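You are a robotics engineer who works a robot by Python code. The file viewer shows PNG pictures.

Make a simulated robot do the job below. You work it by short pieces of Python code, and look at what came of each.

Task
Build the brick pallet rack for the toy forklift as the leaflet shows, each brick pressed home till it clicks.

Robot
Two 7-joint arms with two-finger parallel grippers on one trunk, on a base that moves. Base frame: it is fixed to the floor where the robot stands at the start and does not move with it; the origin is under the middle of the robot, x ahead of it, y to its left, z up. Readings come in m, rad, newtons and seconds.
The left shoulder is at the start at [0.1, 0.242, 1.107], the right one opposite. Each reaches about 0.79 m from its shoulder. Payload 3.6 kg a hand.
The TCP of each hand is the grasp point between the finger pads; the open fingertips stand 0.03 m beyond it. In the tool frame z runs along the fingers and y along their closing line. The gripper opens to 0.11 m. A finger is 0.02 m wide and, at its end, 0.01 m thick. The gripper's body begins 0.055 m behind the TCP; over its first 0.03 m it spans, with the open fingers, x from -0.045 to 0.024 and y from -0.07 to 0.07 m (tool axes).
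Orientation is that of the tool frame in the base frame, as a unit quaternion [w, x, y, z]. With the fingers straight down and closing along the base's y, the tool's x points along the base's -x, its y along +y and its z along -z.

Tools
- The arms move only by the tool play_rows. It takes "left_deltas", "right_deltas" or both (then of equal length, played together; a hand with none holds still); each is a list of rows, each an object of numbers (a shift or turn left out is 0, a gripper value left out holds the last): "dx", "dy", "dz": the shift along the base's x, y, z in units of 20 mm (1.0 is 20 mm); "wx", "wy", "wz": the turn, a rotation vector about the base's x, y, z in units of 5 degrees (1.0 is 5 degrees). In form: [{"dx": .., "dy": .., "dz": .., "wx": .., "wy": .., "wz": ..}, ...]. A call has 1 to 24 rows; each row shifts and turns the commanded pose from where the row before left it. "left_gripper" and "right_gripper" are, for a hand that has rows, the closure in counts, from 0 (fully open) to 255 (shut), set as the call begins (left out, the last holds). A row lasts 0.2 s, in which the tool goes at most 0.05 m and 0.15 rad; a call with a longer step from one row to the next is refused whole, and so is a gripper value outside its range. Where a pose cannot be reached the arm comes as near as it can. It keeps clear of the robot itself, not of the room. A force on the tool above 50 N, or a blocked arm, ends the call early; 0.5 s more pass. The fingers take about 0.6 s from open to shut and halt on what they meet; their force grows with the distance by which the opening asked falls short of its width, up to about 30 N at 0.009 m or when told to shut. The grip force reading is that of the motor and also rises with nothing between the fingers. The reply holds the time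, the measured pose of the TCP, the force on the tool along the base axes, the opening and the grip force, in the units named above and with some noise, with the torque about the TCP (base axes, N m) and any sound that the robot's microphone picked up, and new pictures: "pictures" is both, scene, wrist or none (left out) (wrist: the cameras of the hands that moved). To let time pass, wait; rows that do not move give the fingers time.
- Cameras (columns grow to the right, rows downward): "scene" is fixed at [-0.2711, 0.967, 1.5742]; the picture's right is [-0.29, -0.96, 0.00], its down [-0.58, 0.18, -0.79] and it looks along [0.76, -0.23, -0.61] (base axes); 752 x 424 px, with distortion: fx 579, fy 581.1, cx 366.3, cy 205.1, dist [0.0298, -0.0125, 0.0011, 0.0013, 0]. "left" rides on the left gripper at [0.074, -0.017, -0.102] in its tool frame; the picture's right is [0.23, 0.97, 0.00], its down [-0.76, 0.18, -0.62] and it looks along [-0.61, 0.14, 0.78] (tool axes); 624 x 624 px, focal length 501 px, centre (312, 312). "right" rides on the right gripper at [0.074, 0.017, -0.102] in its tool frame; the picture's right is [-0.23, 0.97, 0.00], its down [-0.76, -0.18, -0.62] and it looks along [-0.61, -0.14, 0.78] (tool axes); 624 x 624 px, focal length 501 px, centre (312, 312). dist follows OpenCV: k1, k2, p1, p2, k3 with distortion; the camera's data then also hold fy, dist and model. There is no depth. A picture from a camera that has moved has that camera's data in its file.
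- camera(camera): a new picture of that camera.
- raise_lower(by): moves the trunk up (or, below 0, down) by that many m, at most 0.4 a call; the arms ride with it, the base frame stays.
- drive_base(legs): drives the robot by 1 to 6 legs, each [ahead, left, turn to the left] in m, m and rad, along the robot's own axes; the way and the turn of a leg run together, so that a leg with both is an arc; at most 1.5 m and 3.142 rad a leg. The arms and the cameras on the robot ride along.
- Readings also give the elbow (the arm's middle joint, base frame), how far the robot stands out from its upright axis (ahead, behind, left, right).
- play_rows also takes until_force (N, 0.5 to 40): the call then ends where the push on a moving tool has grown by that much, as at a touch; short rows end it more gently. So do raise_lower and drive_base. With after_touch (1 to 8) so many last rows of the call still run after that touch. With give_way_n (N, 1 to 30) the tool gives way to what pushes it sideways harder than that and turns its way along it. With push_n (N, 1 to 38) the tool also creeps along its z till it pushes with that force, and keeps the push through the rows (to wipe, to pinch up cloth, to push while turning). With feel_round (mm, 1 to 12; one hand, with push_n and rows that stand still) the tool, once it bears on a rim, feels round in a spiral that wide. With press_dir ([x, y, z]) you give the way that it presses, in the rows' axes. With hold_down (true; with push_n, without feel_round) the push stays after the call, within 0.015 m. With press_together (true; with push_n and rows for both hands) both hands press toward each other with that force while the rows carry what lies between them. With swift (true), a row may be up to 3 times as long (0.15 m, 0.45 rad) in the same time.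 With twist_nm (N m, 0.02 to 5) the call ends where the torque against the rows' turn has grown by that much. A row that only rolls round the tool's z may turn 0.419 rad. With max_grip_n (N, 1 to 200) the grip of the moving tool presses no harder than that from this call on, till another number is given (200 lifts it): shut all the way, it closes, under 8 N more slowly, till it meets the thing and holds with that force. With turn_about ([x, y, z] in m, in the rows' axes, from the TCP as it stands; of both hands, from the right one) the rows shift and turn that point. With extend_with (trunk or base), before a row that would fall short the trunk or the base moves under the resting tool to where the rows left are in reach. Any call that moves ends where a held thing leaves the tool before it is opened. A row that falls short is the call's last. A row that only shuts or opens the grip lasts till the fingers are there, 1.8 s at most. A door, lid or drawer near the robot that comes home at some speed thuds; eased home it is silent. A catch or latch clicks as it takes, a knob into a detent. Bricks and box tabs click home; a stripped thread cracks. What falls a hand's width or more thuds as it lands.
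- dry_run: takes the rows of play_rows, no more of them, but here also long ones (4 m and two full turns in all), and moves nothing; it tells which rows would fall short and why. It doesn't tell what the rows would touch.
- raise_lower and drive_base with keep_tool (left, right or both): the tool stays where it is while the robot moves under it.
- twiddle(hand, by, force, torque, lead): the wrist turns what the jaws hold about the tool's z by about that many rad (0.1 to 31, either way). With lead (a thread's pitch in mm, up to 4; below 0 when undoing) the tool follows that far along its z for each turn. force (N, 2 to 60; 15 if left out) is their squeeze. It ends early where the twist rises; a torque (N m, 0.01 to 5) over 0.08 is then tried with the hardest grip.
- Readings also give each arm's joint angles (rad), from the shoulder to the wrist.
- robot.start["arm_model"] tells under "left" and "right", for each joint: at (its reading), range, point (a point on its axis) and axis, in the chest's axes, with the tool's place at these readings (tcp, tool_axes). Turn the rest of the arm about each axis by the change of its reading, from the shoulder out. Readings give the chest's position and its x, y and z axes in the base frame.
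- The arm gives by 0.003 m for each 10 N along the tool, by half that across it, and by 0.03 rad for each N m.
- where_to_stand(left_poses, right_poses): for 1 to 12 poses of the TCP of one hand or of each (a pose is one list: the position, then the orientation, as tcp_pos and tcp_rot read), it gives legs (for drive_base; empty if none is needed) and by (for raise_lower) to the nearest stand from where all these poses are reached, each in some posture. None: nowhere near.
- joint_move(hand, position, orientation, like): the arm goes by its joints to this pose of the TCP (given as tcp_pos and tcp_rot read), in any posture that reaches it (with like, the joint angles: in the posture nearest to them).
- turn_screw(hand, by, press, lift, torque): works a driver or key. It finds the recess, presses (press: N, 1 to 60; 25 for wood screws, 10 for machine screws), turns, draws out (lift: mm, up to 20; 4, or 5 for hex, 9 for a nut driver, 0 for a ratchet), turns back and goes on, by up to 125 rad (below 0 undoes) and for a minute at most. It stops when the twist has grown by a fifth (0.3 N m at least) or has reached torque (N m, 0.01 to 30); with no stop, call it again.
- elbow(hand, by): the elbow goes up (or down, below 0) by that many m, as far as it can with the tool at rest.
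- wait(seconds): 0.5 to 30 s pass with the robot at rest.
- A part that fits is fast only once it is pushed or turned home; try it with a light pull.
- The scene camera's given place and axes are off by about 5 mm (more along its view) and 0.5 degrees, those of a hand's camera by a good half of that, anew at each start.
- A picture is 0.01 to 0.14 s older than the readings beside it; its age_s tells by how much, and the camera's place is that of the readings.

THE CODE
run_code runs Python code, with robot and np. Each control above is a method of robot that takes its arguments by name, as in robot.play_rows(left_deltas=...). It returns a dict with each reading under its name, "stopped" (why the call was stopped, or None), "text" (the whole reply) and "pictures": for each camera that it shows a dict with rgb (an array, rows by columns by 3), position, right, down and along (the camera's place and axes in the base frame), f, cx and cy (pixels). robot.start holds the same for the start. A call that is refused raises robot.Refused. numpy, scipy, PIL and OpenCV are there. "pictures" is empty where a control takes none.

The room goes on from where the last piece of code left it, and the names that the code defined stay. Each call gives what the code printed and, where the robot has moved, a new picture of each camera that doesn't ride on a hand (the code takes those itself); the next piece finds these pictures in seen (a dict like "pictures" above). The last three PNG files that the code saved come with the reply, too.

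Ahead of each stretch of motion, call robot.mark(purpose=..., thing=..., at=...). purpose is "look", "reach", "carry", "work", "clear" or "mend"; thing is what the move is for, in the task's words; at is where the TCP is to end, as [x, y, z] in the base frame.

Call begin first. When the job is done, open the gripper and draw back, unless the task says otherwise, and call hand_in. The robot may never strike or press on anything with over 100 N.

Request:
begin()

```text
The code runs in /workdir/runs/start0.
clock: 0.0
left_tcp_pos: [0.3416, 0.4307, 1.1137]
left_tcp_rot: [-0.001, 0.0, 1.0, 0.001]
left_contact_force: [0.6, 0.1, 1.0]
left_moment: [-0.03, 0.02, 0.01]
left_finger_gap: 0.11
left_grasp_force: 0.1
left_joint angles: [0.588, 2.269, -0.15, 2.042, 2.852, -1.834, 0.843]
left_elbow: [0.0625, 0.4826, 1.3025]
right_tcp_pos: [0.4114, 0.0199, 1.1074]
right_tcp_rot: [-0.001, 0.0, 1.0, 0.0]
right_contact_force: [-0.5, -0.4, 0.0]
right_moment: [-0.01, 0.03, -0.02]
right_finger_gap: 0.1099
right_grasp_force: 0.0
right_joint angles: [2.361, 0.171, -1.588, 1.662, -1.644, 1.951, -2.285]
right_elbow: [0.3622, -0.2646, 1.2753]
trunk travel left (down, up): [-0.225, 0.538]
robot x, y, heading: [0.0009, 0.0036, -0.001]
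stands out: [0.471, 0.27, 0.558, 0.317]
chest position: [0.0811, 0.0003, 1.1106]
chest axes: [[0.9747, 0.0, -0.2237], [0.0, 1.0, -0.0002], [0.2237, 0.0002, 0.9747]]
at 0 s; pictures: scene
```

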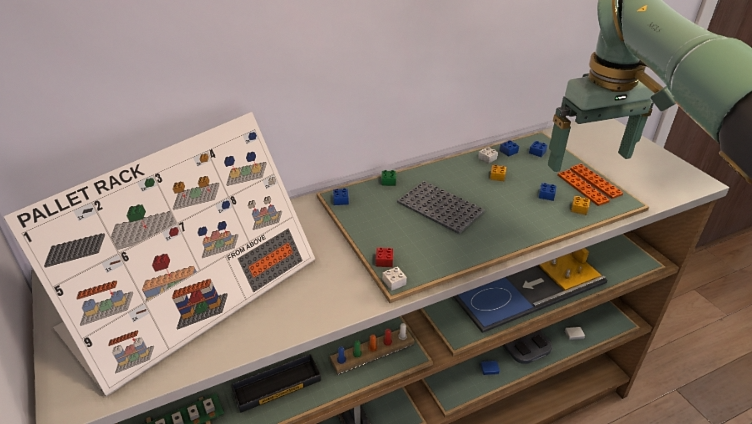

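```python
from PIL import Image
import cv2
print(robot.start.keys())
print(robot.start['arm_model'])
pics={}
for c in ['scene','left','right']:
    r=robot.camera(camera=c)
    p=r['pictures'][c]; pics[c]=p
    print(c,{k:v for k,v in p.items() if k!='rgb'})
    Image.fromarray(p['rgb']).save(f'{c}0.png')
im=Image.fromarray(pics['scene']['rgb'])
im.crop((0,100,330,400)).resize((1320,1200),Image.LANCZOS).save('leaf.png')
```

```text
dict_keys(['stopped', 'text', 'clock', 'left_tcp_pos', 'left_tcp_rot', 'left_contact_force', 'left_moment', 'left_finger_gap', 'left_grasp_force', 'left_joint angles', 'left_elbow', 'right_tcp_pos', 'right_tcp_rot', 'right_contact_force', 'right_moment', 'right_finger_gap', 'right_grasp_force', 'right_joint angles', 'right_elbow', 'trunk travel left (down, up)', 'robot x, y, heading', 'stands out', 'chest position', 'chest axes', 'pictures', 'arm_model'])
{'left': {'at': [0.58818, 2.26806, -0.14992, 2.04134, 2.85152, -1.83382, 0.84387], 'range': [[-1.15192, 2.96706], [-0.40143, 2.56563], [-2.56563, 2.56563], [0.03491, 2.51327], [-2.86234, 2.86234], [-2.86234, 2.86234], [-3.00197, 3.00197]], 'point': [[0.0194, 0.1735, 0.0002], [0.0194, 0.2415, 0.0002], [-0.014, 0.3132, 0.0502], [-0.066, 0.4834, 0.1801], [0.0241, 0.4805, 0.215], [0.2104, 0.4292, 0.2467], [0.2228, 0.4292, 0.1931]], 'axis': [[0.0, -1.0, -0.0002], [0.8317, -0.0001, 0.5552], [0.3565, -0.7665, -0.5342], [0.2965, 0.6351, -0.7133], [-0.9513, 0.262, -0.1623], [-0.7426, -0.5759, 0.3418], [-0.2245, -0.0006, 0.9745]], 'slides': [False, False, False, False, False, False, False], 'tcp': [0.2531, 0.4293, 0.0616], 'tool_axes': [[-0.9745, -0.0001, -0.2245], [-0.0002, 1.0, 0.0006], [0.2245, 0.0006, -0.9745]]}, 'right': {'at': [2.36161, 0.17069, -1.58808, 1.66086, -1.64462, 1.95198, -2.28533], 'range':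 [[-1.15192, 2.96706], [-0.40143, 2.56563], [-2.56563, 2.56563], [0.03491, 2.51327], [-2.86234, 2.86234], [-2.86234, 2.86234], [-3.00197, 3.00197]], 'point': [[0.0194, -0.1739, 0.0001], [0.0194, -0.2419, 0.0001], [0.0842, -0.2578, 0.0657], [0.2394, -0.2662, 0.222], [0.2662, -0.1767, 0.2468], [0.2796, 0.0184, 0.2557], [0.2919, 0.0184, 0.2021]], 'axis': [[0.0, -1.0, -0.0002], [0.7113, 0.0002, -0.7029], [0.6927, -0.17, 0.7009], [-0.7091, 0.0168, 0.7049], [0.0688, 0.9966, 0.0454], [-0.5263, 0.5671, -0.6336], [0.2233, 0.0001, -0.9748]], 'slides': [False, False, False, False, False, False, False], 'tcp': [0.3221, 0.0185, 0.0705], 'tool_axes': [[-0.9748, -0.0005, -0.2233], [-0.0005, 1.0, 0.0], [0.2233, 0.0001, -0.9748]]}}
scene {'position': array([-0.2711,  0.967 ,  1.5742]), 'right': array([-0.2916, -0.9565,  0.    ]), 'down': array([-0.5821,  0.1774, -0.7935]), 'along': array([ 0.759 , -0.2314, -0.6086]), 'f': 579.0, 'cx': 366.3, 'cy': 205.1, 'fy': 581.1, 'dist': array([ 0.0298, -0.0125,  0.0011,  0.0013,  0.    ]), 'model': 'radial', 'age_s': 0.106}
left {'position': array([0.2675, 0.4136, 1.2171]), 'right': array([-0.2273,  0.9738,  0.0015]), 'down': array([0.7607, 0.1766, 0.6246]), 'along': array([ 0.608 ,  0.1431, -0.781 ]), 'f': 501.0, 'cx': 312.0, 'cy': 312.0, 'age_s': 0.127}
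right {'position': array([0.3383, 0.0367, 1.2118]), 'right': array([ 0.2261,  0.9742, -0.0019]), 'down': array([ 0.7625, -0.1757,  0.6227]), 'along': array([ 0.6063, -0.1423, -0.7824]), 'f': 501.0, 'cx': 312.0, 'cy': 312.0, 'age_s': 0.119}
at 0 s; pictures: left0.png, right0.png, leaf.png
```

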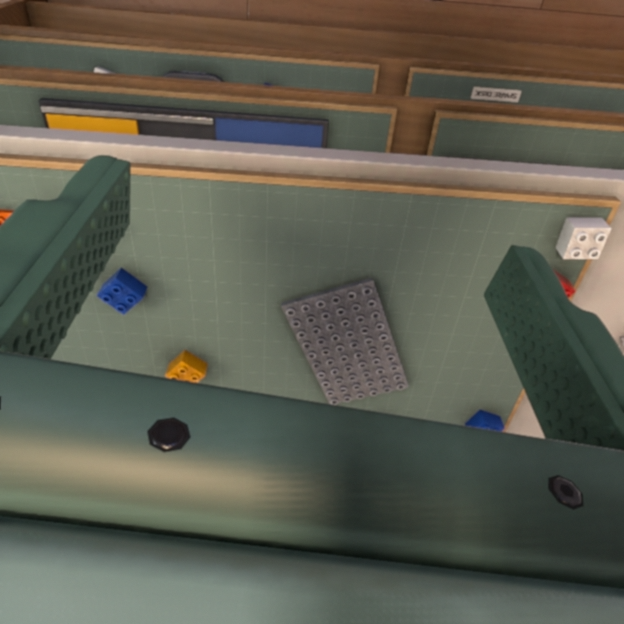

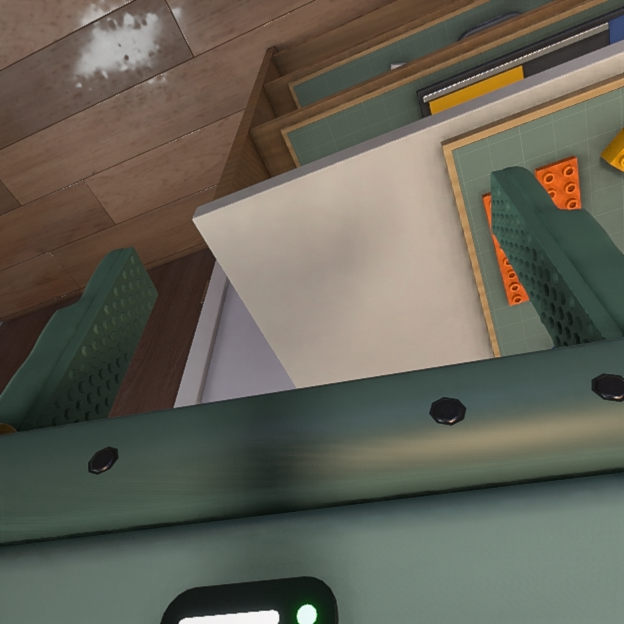

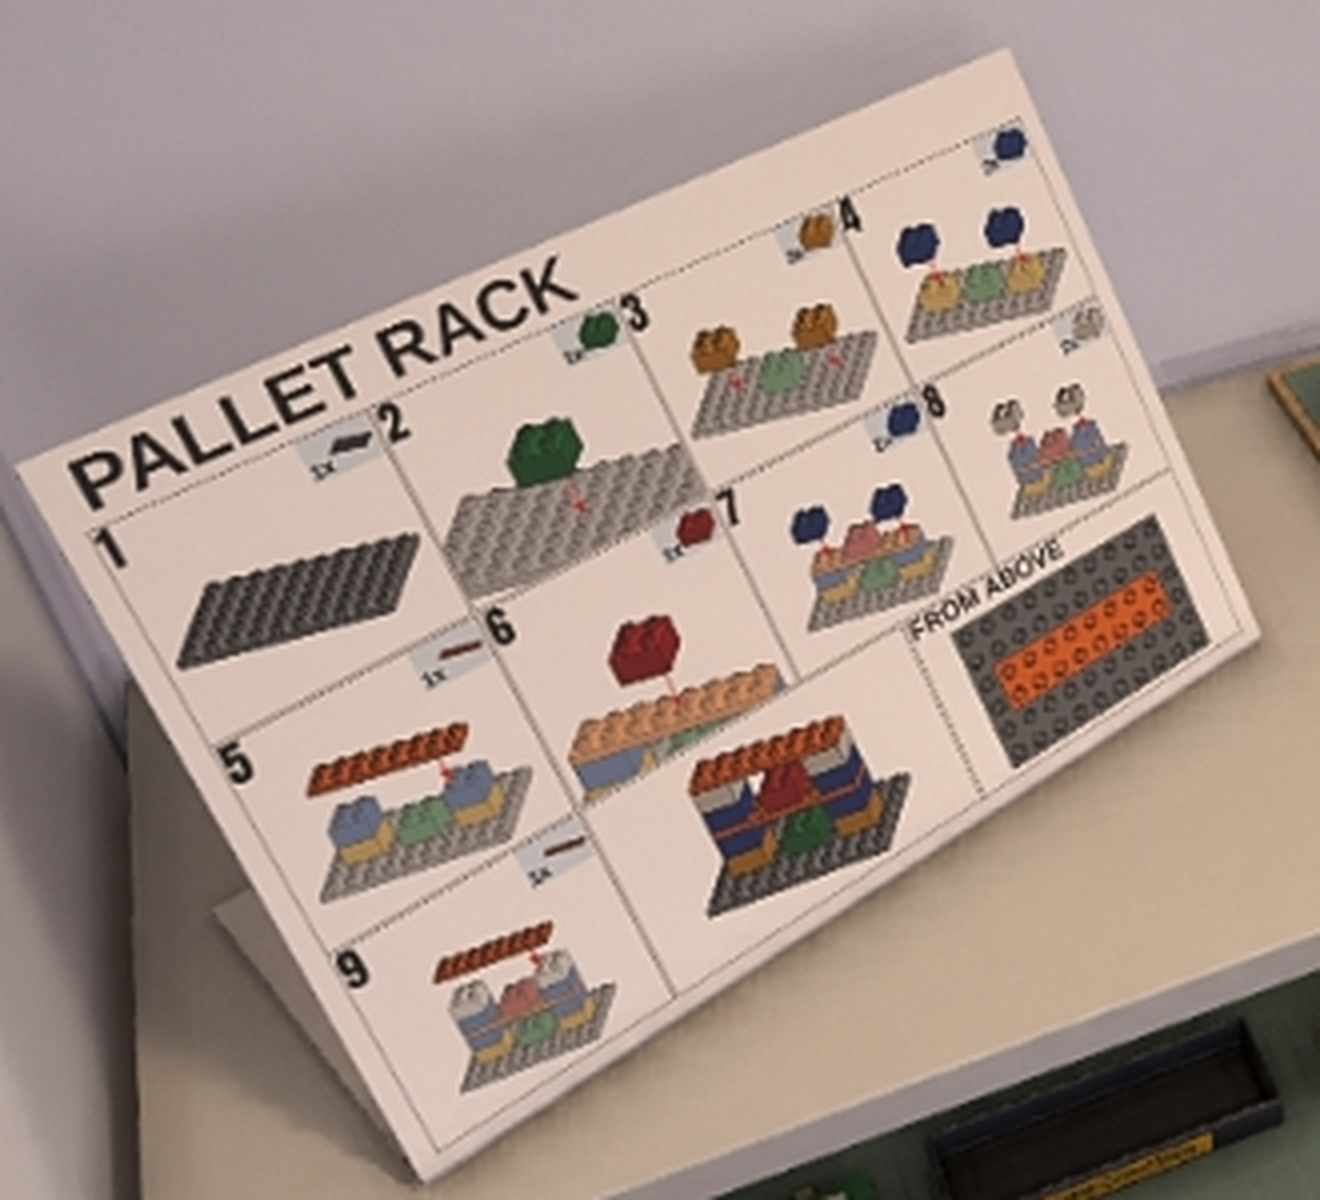

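```python
def avg(cam,n=8):
    a=[];
    for i in range(n):
        p=robot.camera(camera=cam)['pictures'][cam]; a.append(p['rgb'].astype(np.float32))
    q=dict(p); q['rgb']=np.clip(np.mean(a,0),0,255).astype(np.uint8); q['f32']=np.mean(a,0)
    return q
S0=avg('scene',16)
L0=avg('left',6); R0=avg('right',6)
src=np.float32([[4.5,216],[252,112],[315,259],[106.5,395]])
W,H=1680,1188
M=cv2.getPerspectiveTransform(src,np.float32([[0,0],[W,0],[W,H],[0,H]]))
w=cv2.warpPerspective(S0['f32'],M,(W,H),flags=cv2.INTER_LANCZOS4)
Image.fromarray(np.clip(w,0,255).astype(np.uint8)).save('leafrect.png')
im=Image.fromarray(S0['rgb'])
im.crop((310,120,660,310)).resize((1750,950),Image.LANCZOS).save('mat.png')
```

```text
at 0 s; pictures: leafrect.png, mat.png
```

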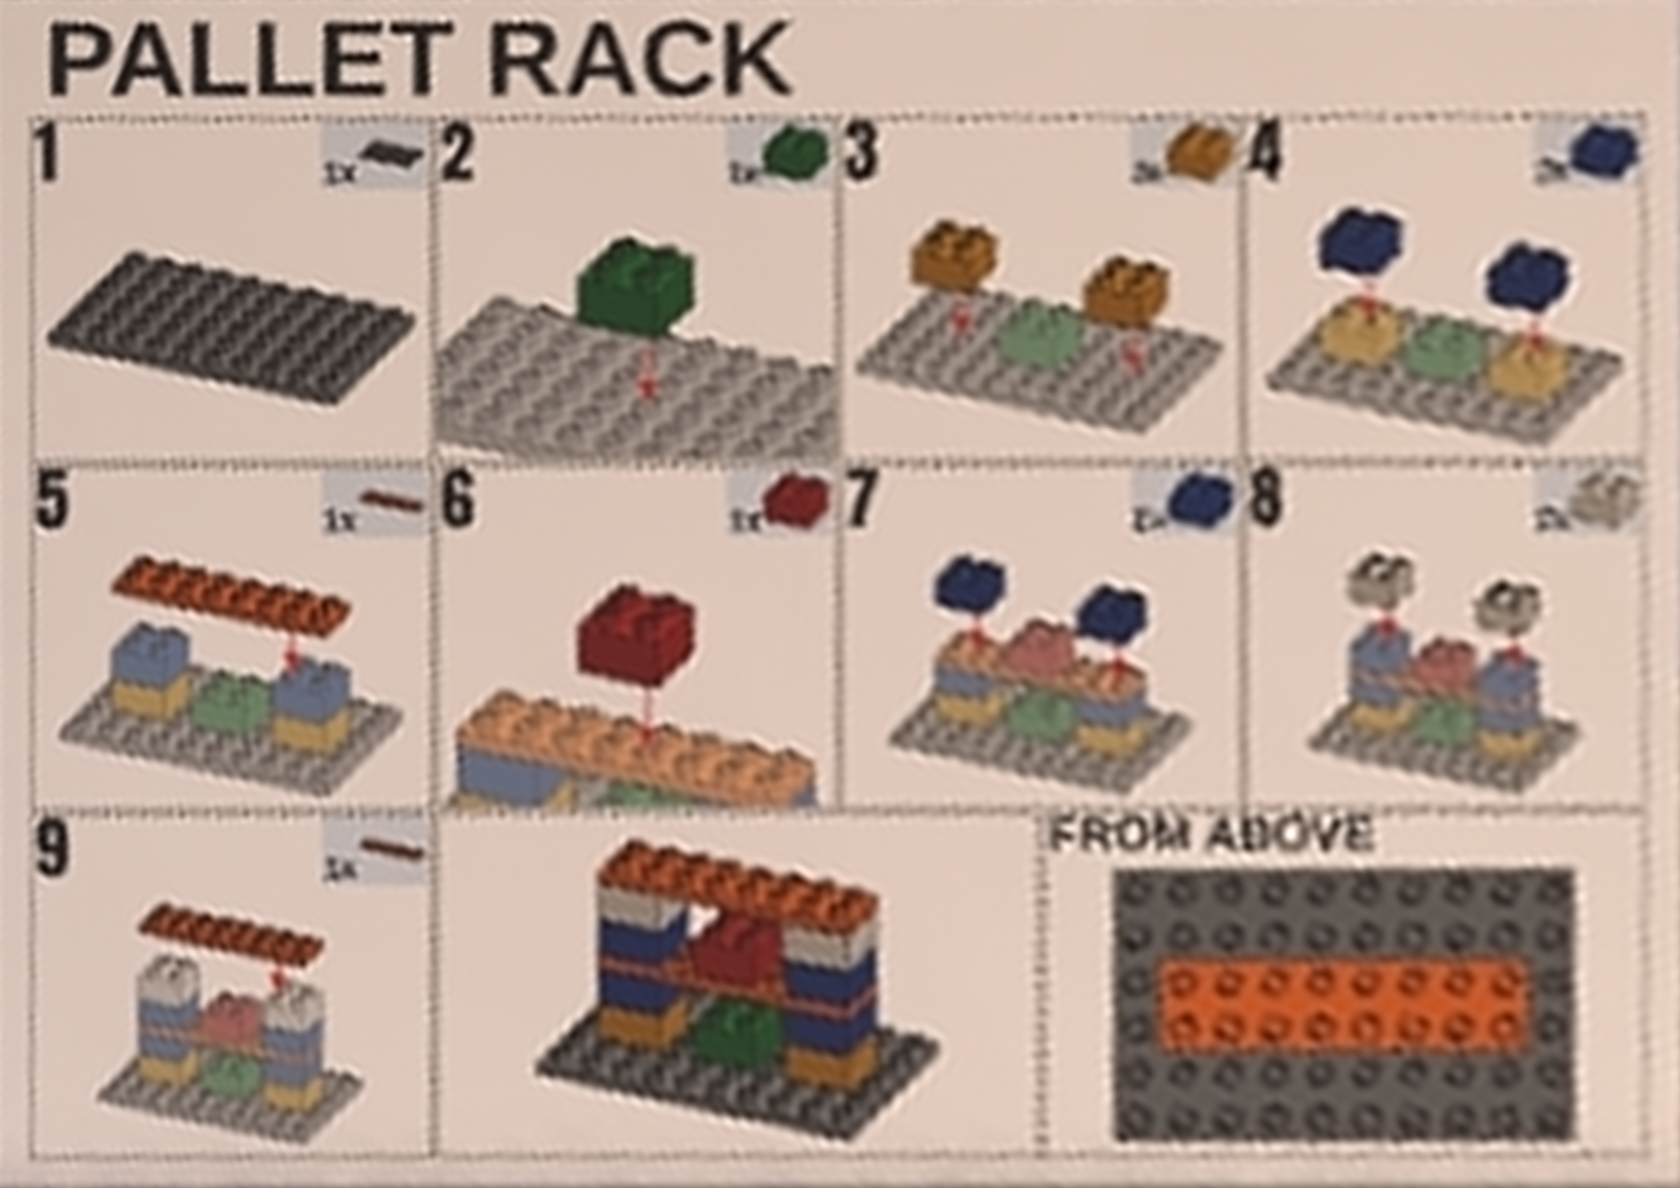

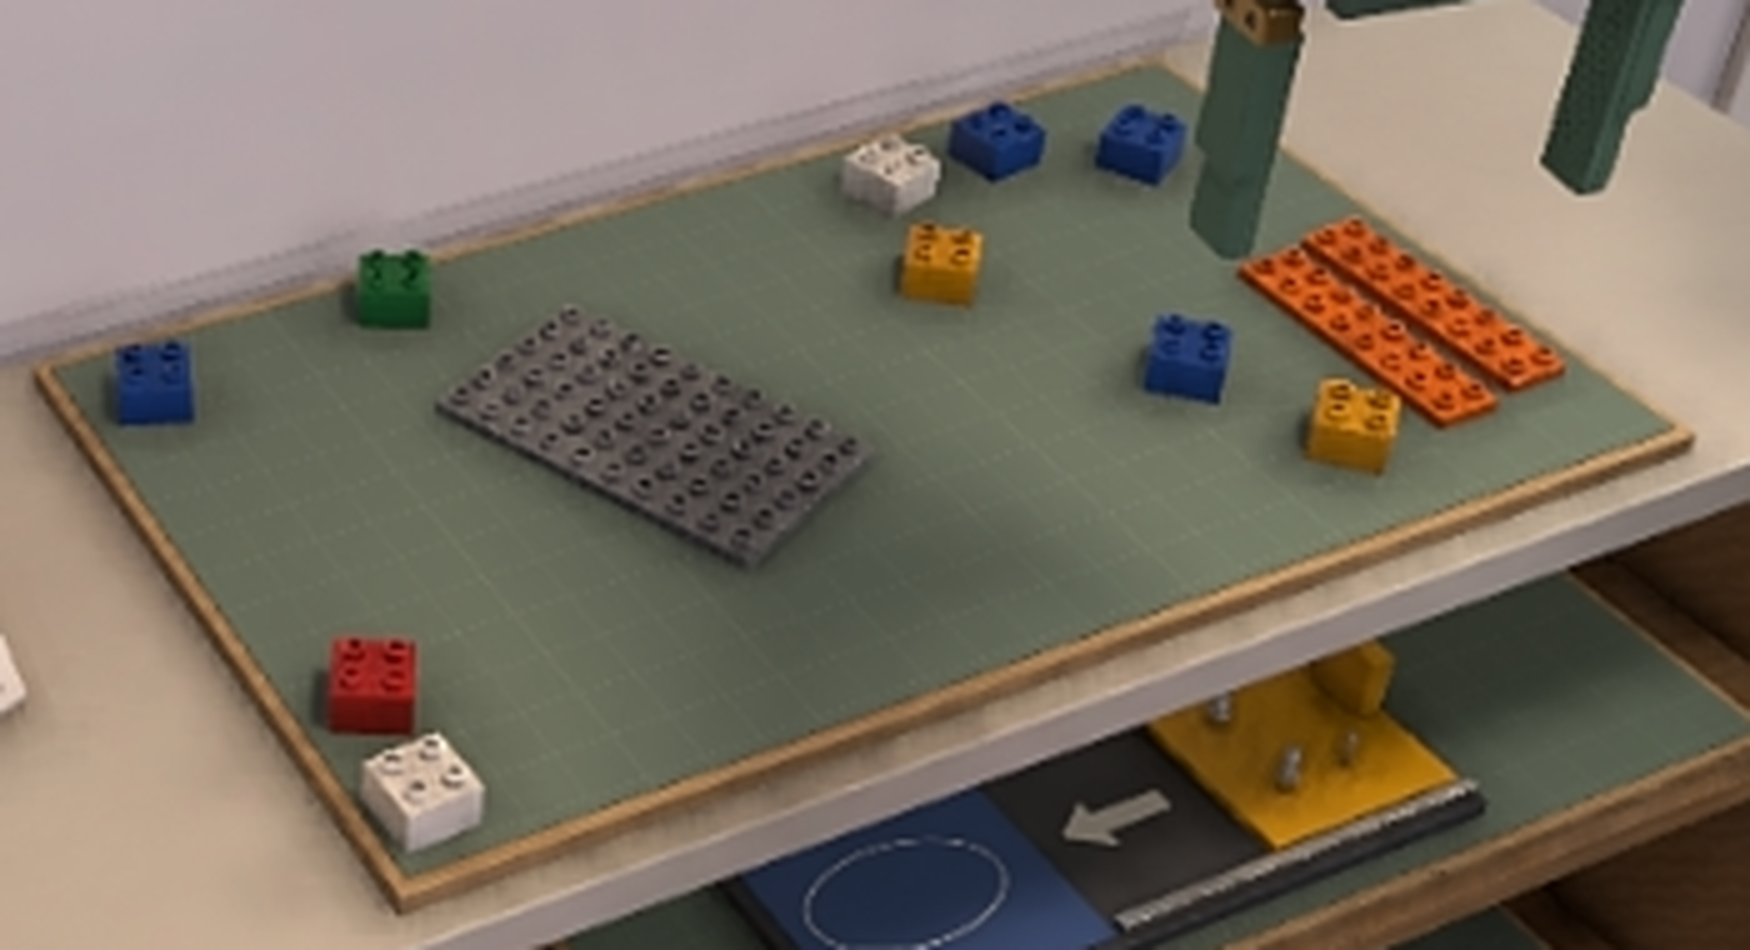

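```python
from scipy.spatial.transform import Rotation as Rot
from scipy.optimize import least_squares
def camR(p): 
    R=np.array([p['right'],p['down'],p['along']],float)
    u,s,vt=np.linalg.svd(R); return u@vt
def Kof(p): return np.array([[p['f'],0,p['cx']],[0,p.get('fy',p['f']),p['cy']],[0,0,1.]])
def proj(p,X):
    X=np.atleast_2d(np.asarray(X,float)); c=(X-p['position'])@camR(p).T
    x=c[:,0]/c[:,2]; y=c[:,1]/c[:,2]
    if 'dist' in p:
        k1,k2,p1,p2,k3=p['dist']; r2=x*x+y*y; rad=1+k1*r2+k2*r2**2+k3*r2**3
        x,y=x*rad+2*p1*x*y+p2*(r2+2*x*x), y*rad+p1*(r2+2*y*y)+2*p2*x*y
    return np.stack([p['f']*x+p['cx'],p.get('fy',p['f'])*y+p['cy']],1)
def ray(p,uv):
    uv=np.atleast_2d(np.asarray(uv,float))
    n=cv2.undistortPoints(uv.reshape(-1,1,2),Kof(p),np.asarray(p.get('dist',np.zeros(5)),float)).reshape(-1,2)
    d=np.c_[n,np.ones(len(n))]@camR(p); return d/np.linalg.norm(d,axis=1,keepdims=True)
def onz(p,uv,z):
    d=ray(p,uv); t=(z-p['position'][2])/d[:,2]; return p['position']+d*t[:,None]
def tri(obs):
    A=np.zeros((3,3));b=np.zeros(3)
    for p,uv in obs:
        d=ray(p,uv)[0]; Mx=np.eye(3)-np.outer(d,d); A+=Mx; b+=Mx@p['position']
    X=np.linalg.solve(A,b); return X,[np.round(proj(p,X)[0]-uv,1) for p,uv in obs]
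def crop(p,box,s,name,pts=None,grid=0):
    x0,y0,x1,y1=box
    im=cv2.resize(p['rgb'][y0:y1,x0:x1],None,fx=s,fy=s,interpolation=cv2.INTER_CUBIC).copy()
    if pts is not None:
        for u,v in pts: cv2.circle(im,(int(round((u-x0+.5)*s-.5)),int(round((v-y0+.5)*s-.5))),2,(255,0,255),-1)
    if name: Image.fromarray(im).save(name)
    return im
crop(L0,(260,260,430,420),7,'a.png')
crop(S0,(390,170,495,240),12,'b.png')
crop(R0,(430,120,624,330),6,'c.png')
```

```text
at 0 s; pictures: a.png, b.png, c.png
```

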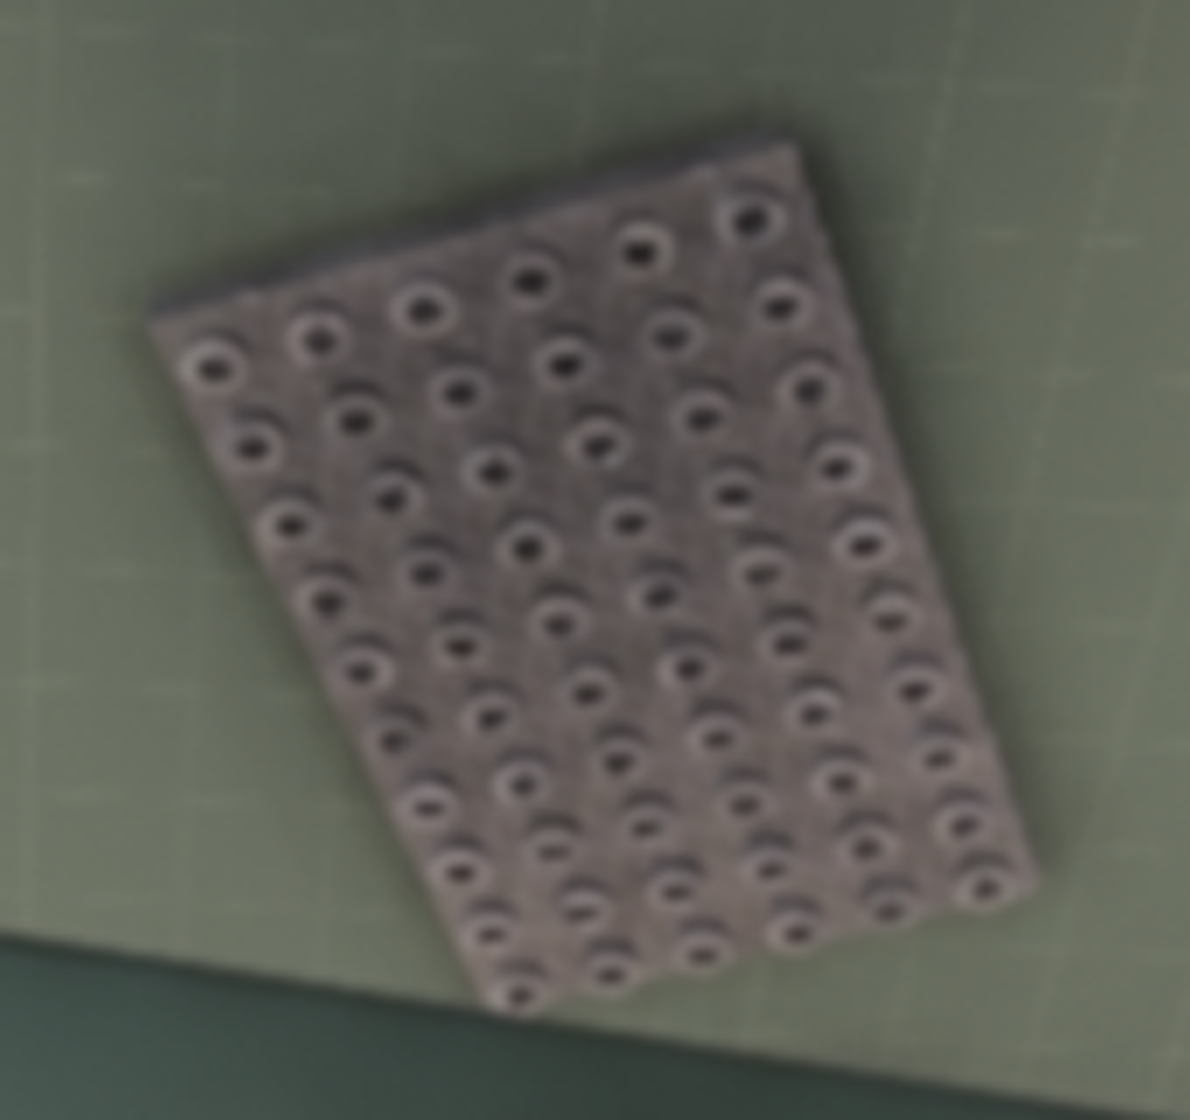

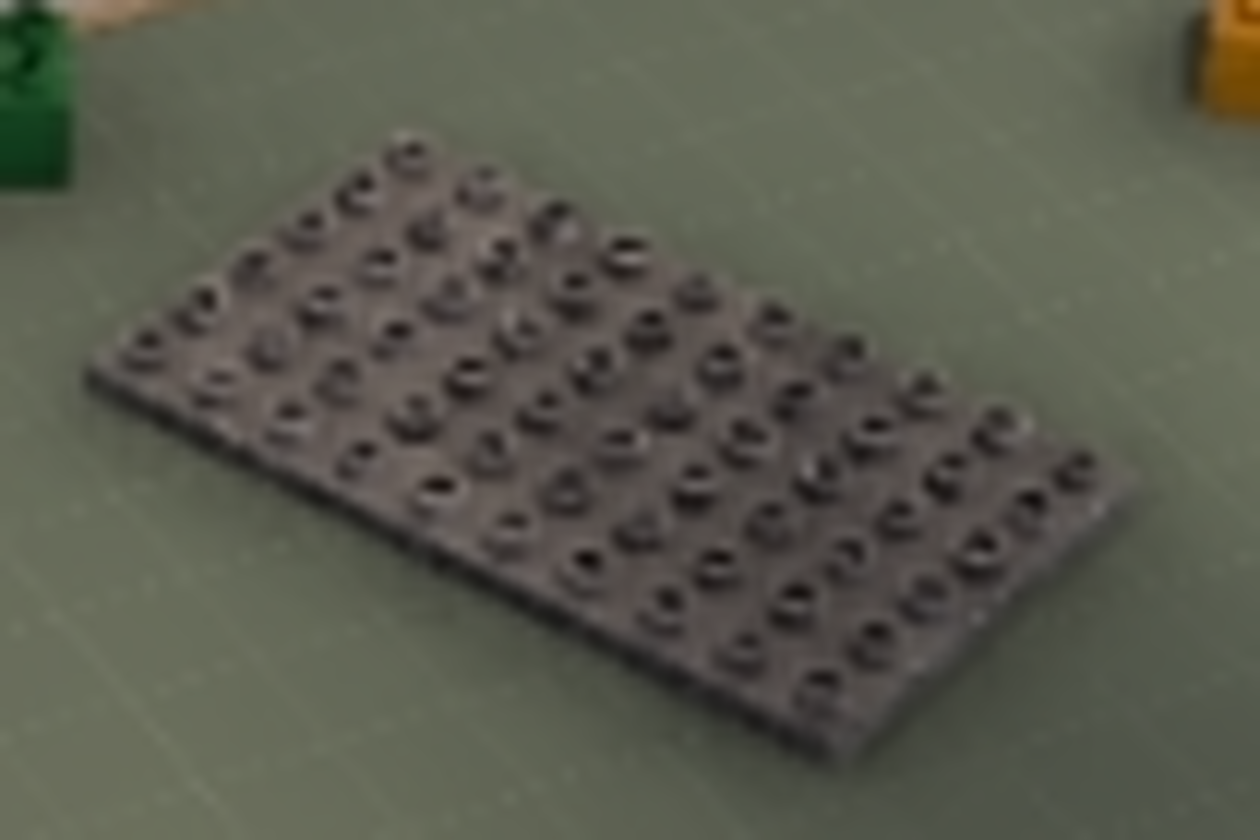

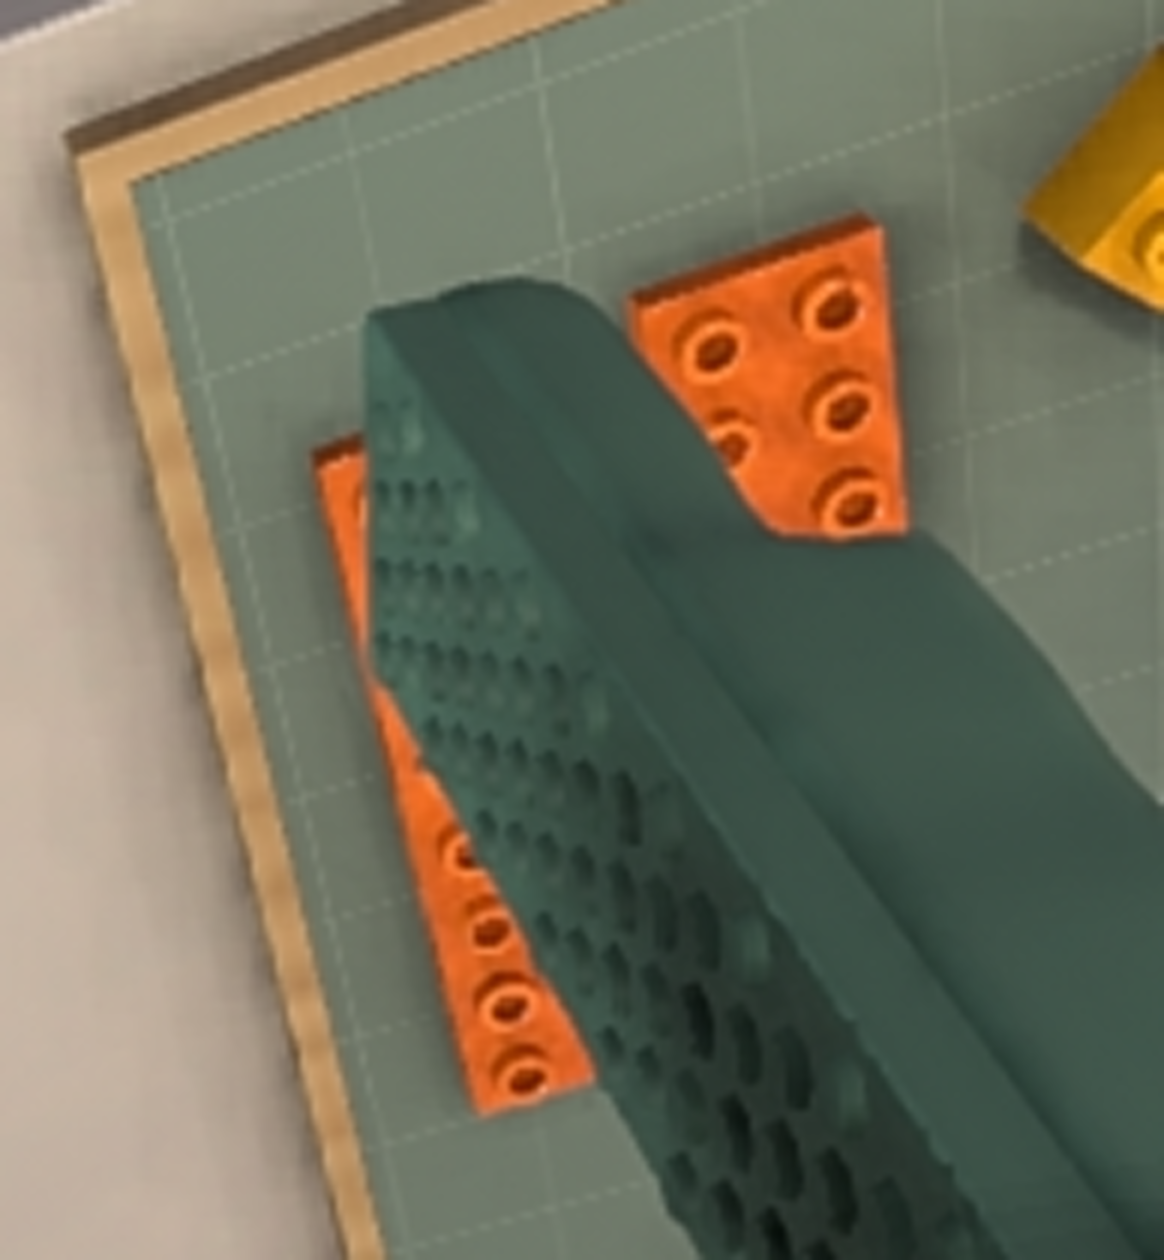

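```python
def un(box,s,uv): return (np.array(uv,float)+.5)/s-.5+np.array(box[:2])
bl=(260,260);bs=(390,170)
pairs=[((150,318),(1140,487)),((795,148),(843,748)),((1037,888),(86,368)),((483,1002),(408,133))]
C=[]
for a,b in pairs:
    X,e=tri([(L0,un(bl,7,a)),(S0,un(bs,12,b))]); C.append(X); print(X.round(4),e)
C=np.array(C); print([np.linalg.norm(C[i]-C[(i+1)%4]).round(4) for i in range(4)])
print('tray corner',tri([(R0,un((430,120),6,(75,157))),(S0,un((310,120),5,(1692,432)))]))
print('orange',tri([(R0,un((430,120),6,(882,228))),(S0,un((310,120),5,(1447,420)))]))
print('orange',tri([(R0,un((430,120),6,(316,465))),(S0,un((310,120),5,(1563,367)))]))
```

```text
[0.568  0.4533 0.8299] [array([0.1, 0.7]), array([0.2, 0.3])]
[0.5187 0.5319 0.8306] [array([0. , 0.1]), array([0., 0.])]
[0.6543 0.6161 0.8274] [array([0.1, 1.9]), array([0.4, 0.9])]
[0.7023 0.5356 0.8282] [array([0. , 2.9]), array([0.5, 1.4])]
[np.float64(0.0928), np.float64(0.1597), np.float64(0.0937), np.float64(0.1575)]
tray corner (array([0.50133324, 0.10348092, 0.81458543]), [array([-1.5, -2.5]), array([-0.8, -0.8])])
orange (array([0.53107732, 0.20528487, 0.82261991]), [array([-1.7, -3.2]), array([-0.8, -1.1])])
orange (array([0.55075413, 0.13255132, 0.82048027]), [array([-1.2, -2.3]), array([-0.6, -0.8])])
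at 0 s; pictures: none, as the robot has not moved
```

```python
P=0.016
def grid(nx,ny): return np.array([[(i-(nx-1)/2)*P,(j-(ny-1)/2)*P] for i in range(nx) for j in range(ny)])
def place(pts,x,y,z,th):
    c,s=np.cos(th),np.sin(th); pts=np.asarray(pts,float)
    zz=pts[:,2] if pts.shape[1]>2 else 0*pts[:,0]
    return np.c_[x+c*pts[:,0]-s*pts[:,1],y+s*pts[:,0]+c*pts[:,1],z+zz]
uv=np.array([un(bl,7,a) for a in [(213,368),(750,220),(987,888),(519,995)]])
m=np.array([[-4.5,-2.5],[-4.5,2.5],[4.5,2.5],[4.5,-2.5]])*P
r=least_squares(lambda q:(proj(L0,place(m,*q))-uv).ravel(),[0.61,0.53,0.83,0.55]); print(r.x,np.degrees(r.x[3]),r.fun.round(2))
def topview(p,z,x0,x1,y0,y1,res=0.0005):
    xs=np.arange(x1,x0,-res); ys=np.arange(y1,y0,-res)
    X,Y=np.meshgrid(xs,ys,indexing='ij'); uv=proj(p,np.c_[X.ravel(),Y.ravel(),np.full(X.size,z)]).astype(np.float32)
    return cv2.remap(p['rgb'],uv[:,0].reshape(X.shape),uv[:,1].reshape(X.shape),cv2.INTER_CUBIC)
def gridlines(im,x0,x1,y0,y1,res,step=0.05):
    im=im.copy()
    for x in np.arange(np.ceil(x0/step)*step,x1,step):
        v=int((x1-x)/res); cv2.line(im,(0,v),(12,v),(255,255,0),1); cv2.putText(im,f'{x:.2f}',(14,v+4),0,0.45,(255,255,0),1)
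    for y in np.arange(np.ceil(y0/step)*step,y1,step):
        u=int((y1-y)/res); cv2.line(im,(u,0),(u,12),(255,255,0),1); cv2.putText(im,f'{y:.2f}',(u-15,26),0,0.45,(255,255,0),1)
    return im
b=(0.42,0.92,0.05,0.85)
Image.fromarray(gridlines(topview(S0,0.841,*b),*b,0.0005)).save('a.png')
Image.fromarray(gridlines(topview(L0,0.841,*b),*b,0.0005)).save('b.png')
```

```text
[0.61943924 0.53701357 0.82195516 0.56817504] 32.55403173488525 [ 0.16 -0.02 -0.07 -0.2  -0.25 -0.02  0.17  0.28]
at 0 s; pictures: a.png, b.png
```

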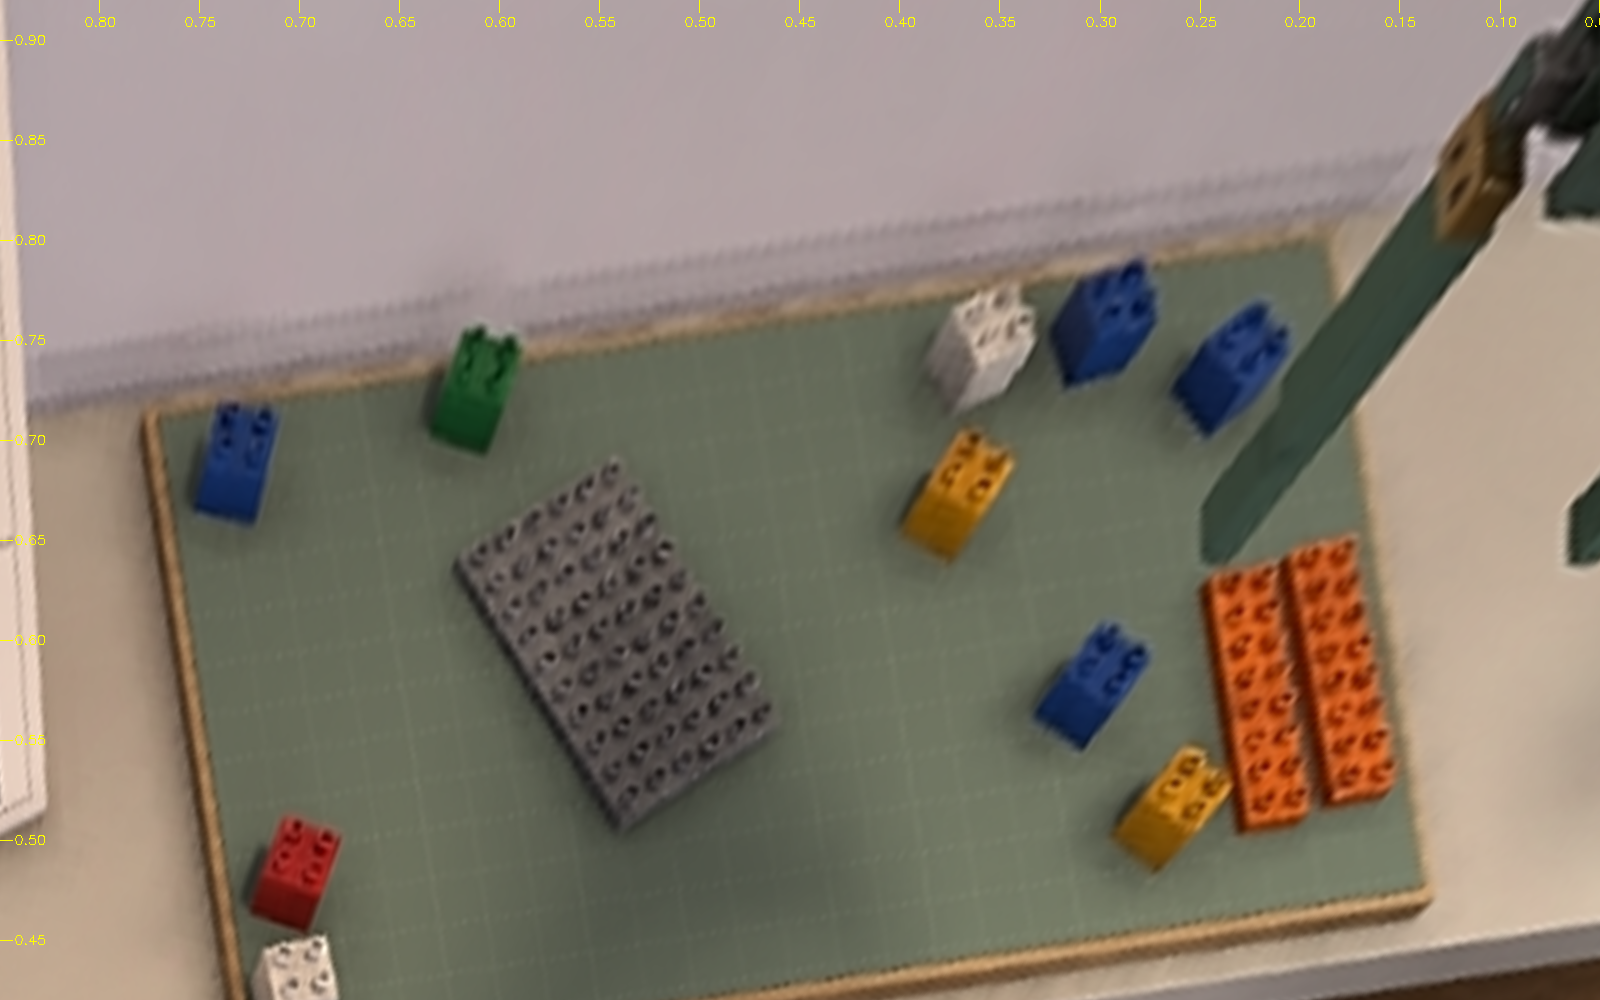

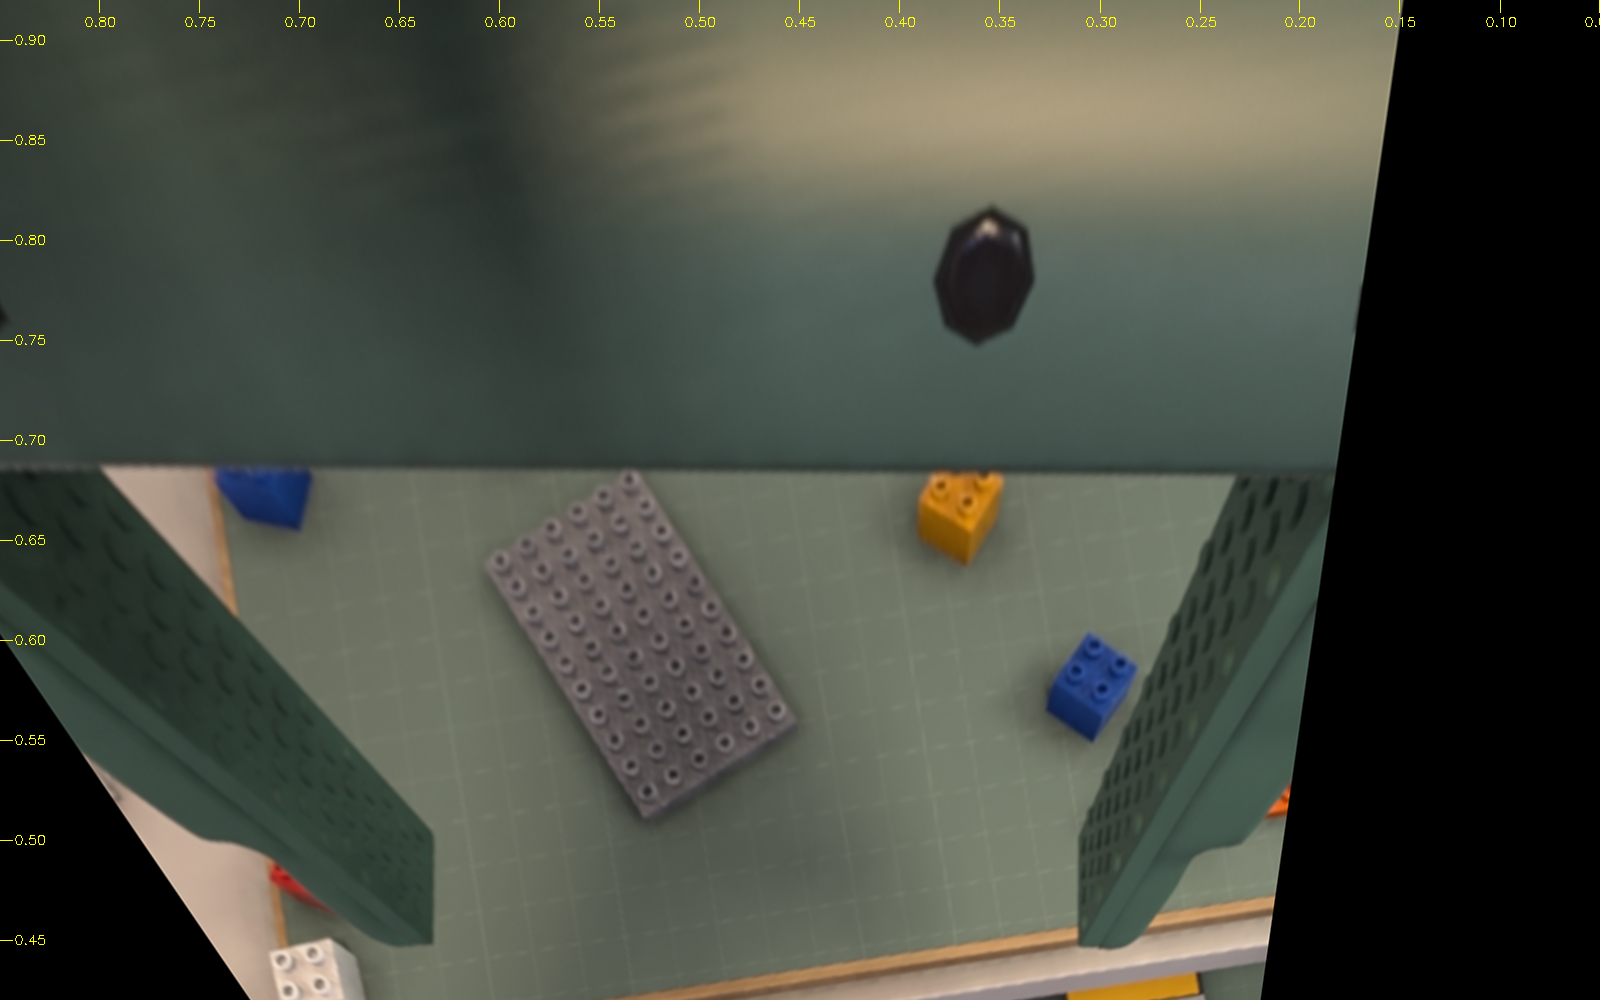

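```python
crop(S0,(600,0,752,300),4,'a.png')
crop(S0,(240,100,460,240),6,'b.png')
crop(R0,(0,180,330,440),4,'c.png')
print('door floor',onz(S0,[(700,243),(750,219)],0))
for z in (0.805,0.81):
    print('table',z,onz(S0,[(729,190),(300,357),(130,420),(300,194),(640,132)],z).round(3))
```

```text
door floor [[ 1.05453757 -0.85993353  0.        ]
 [ 1.12192055 -1.17483695  0.        ]]
table 0.805 [[ 0.506 -0.117  0.805]
 [ 0.333  0.895  0.805]
 [ 0.296  1.156  0.805]
 [ 0.77   0.805  0.805]
 [ 0.779 -0.094  0.805]]
table 0.81 [[ 0.501 -0.11   0.81 ]
 [ 0.329  0.896  0.81 ]
 [ 0.293  1.155  0.81 ]
 [ 0.764  0.806  0.81 ]
 [ 0.772 -0.087  0.81 ]]
at 0 s; pictures: a.png, b.png, c.png
```

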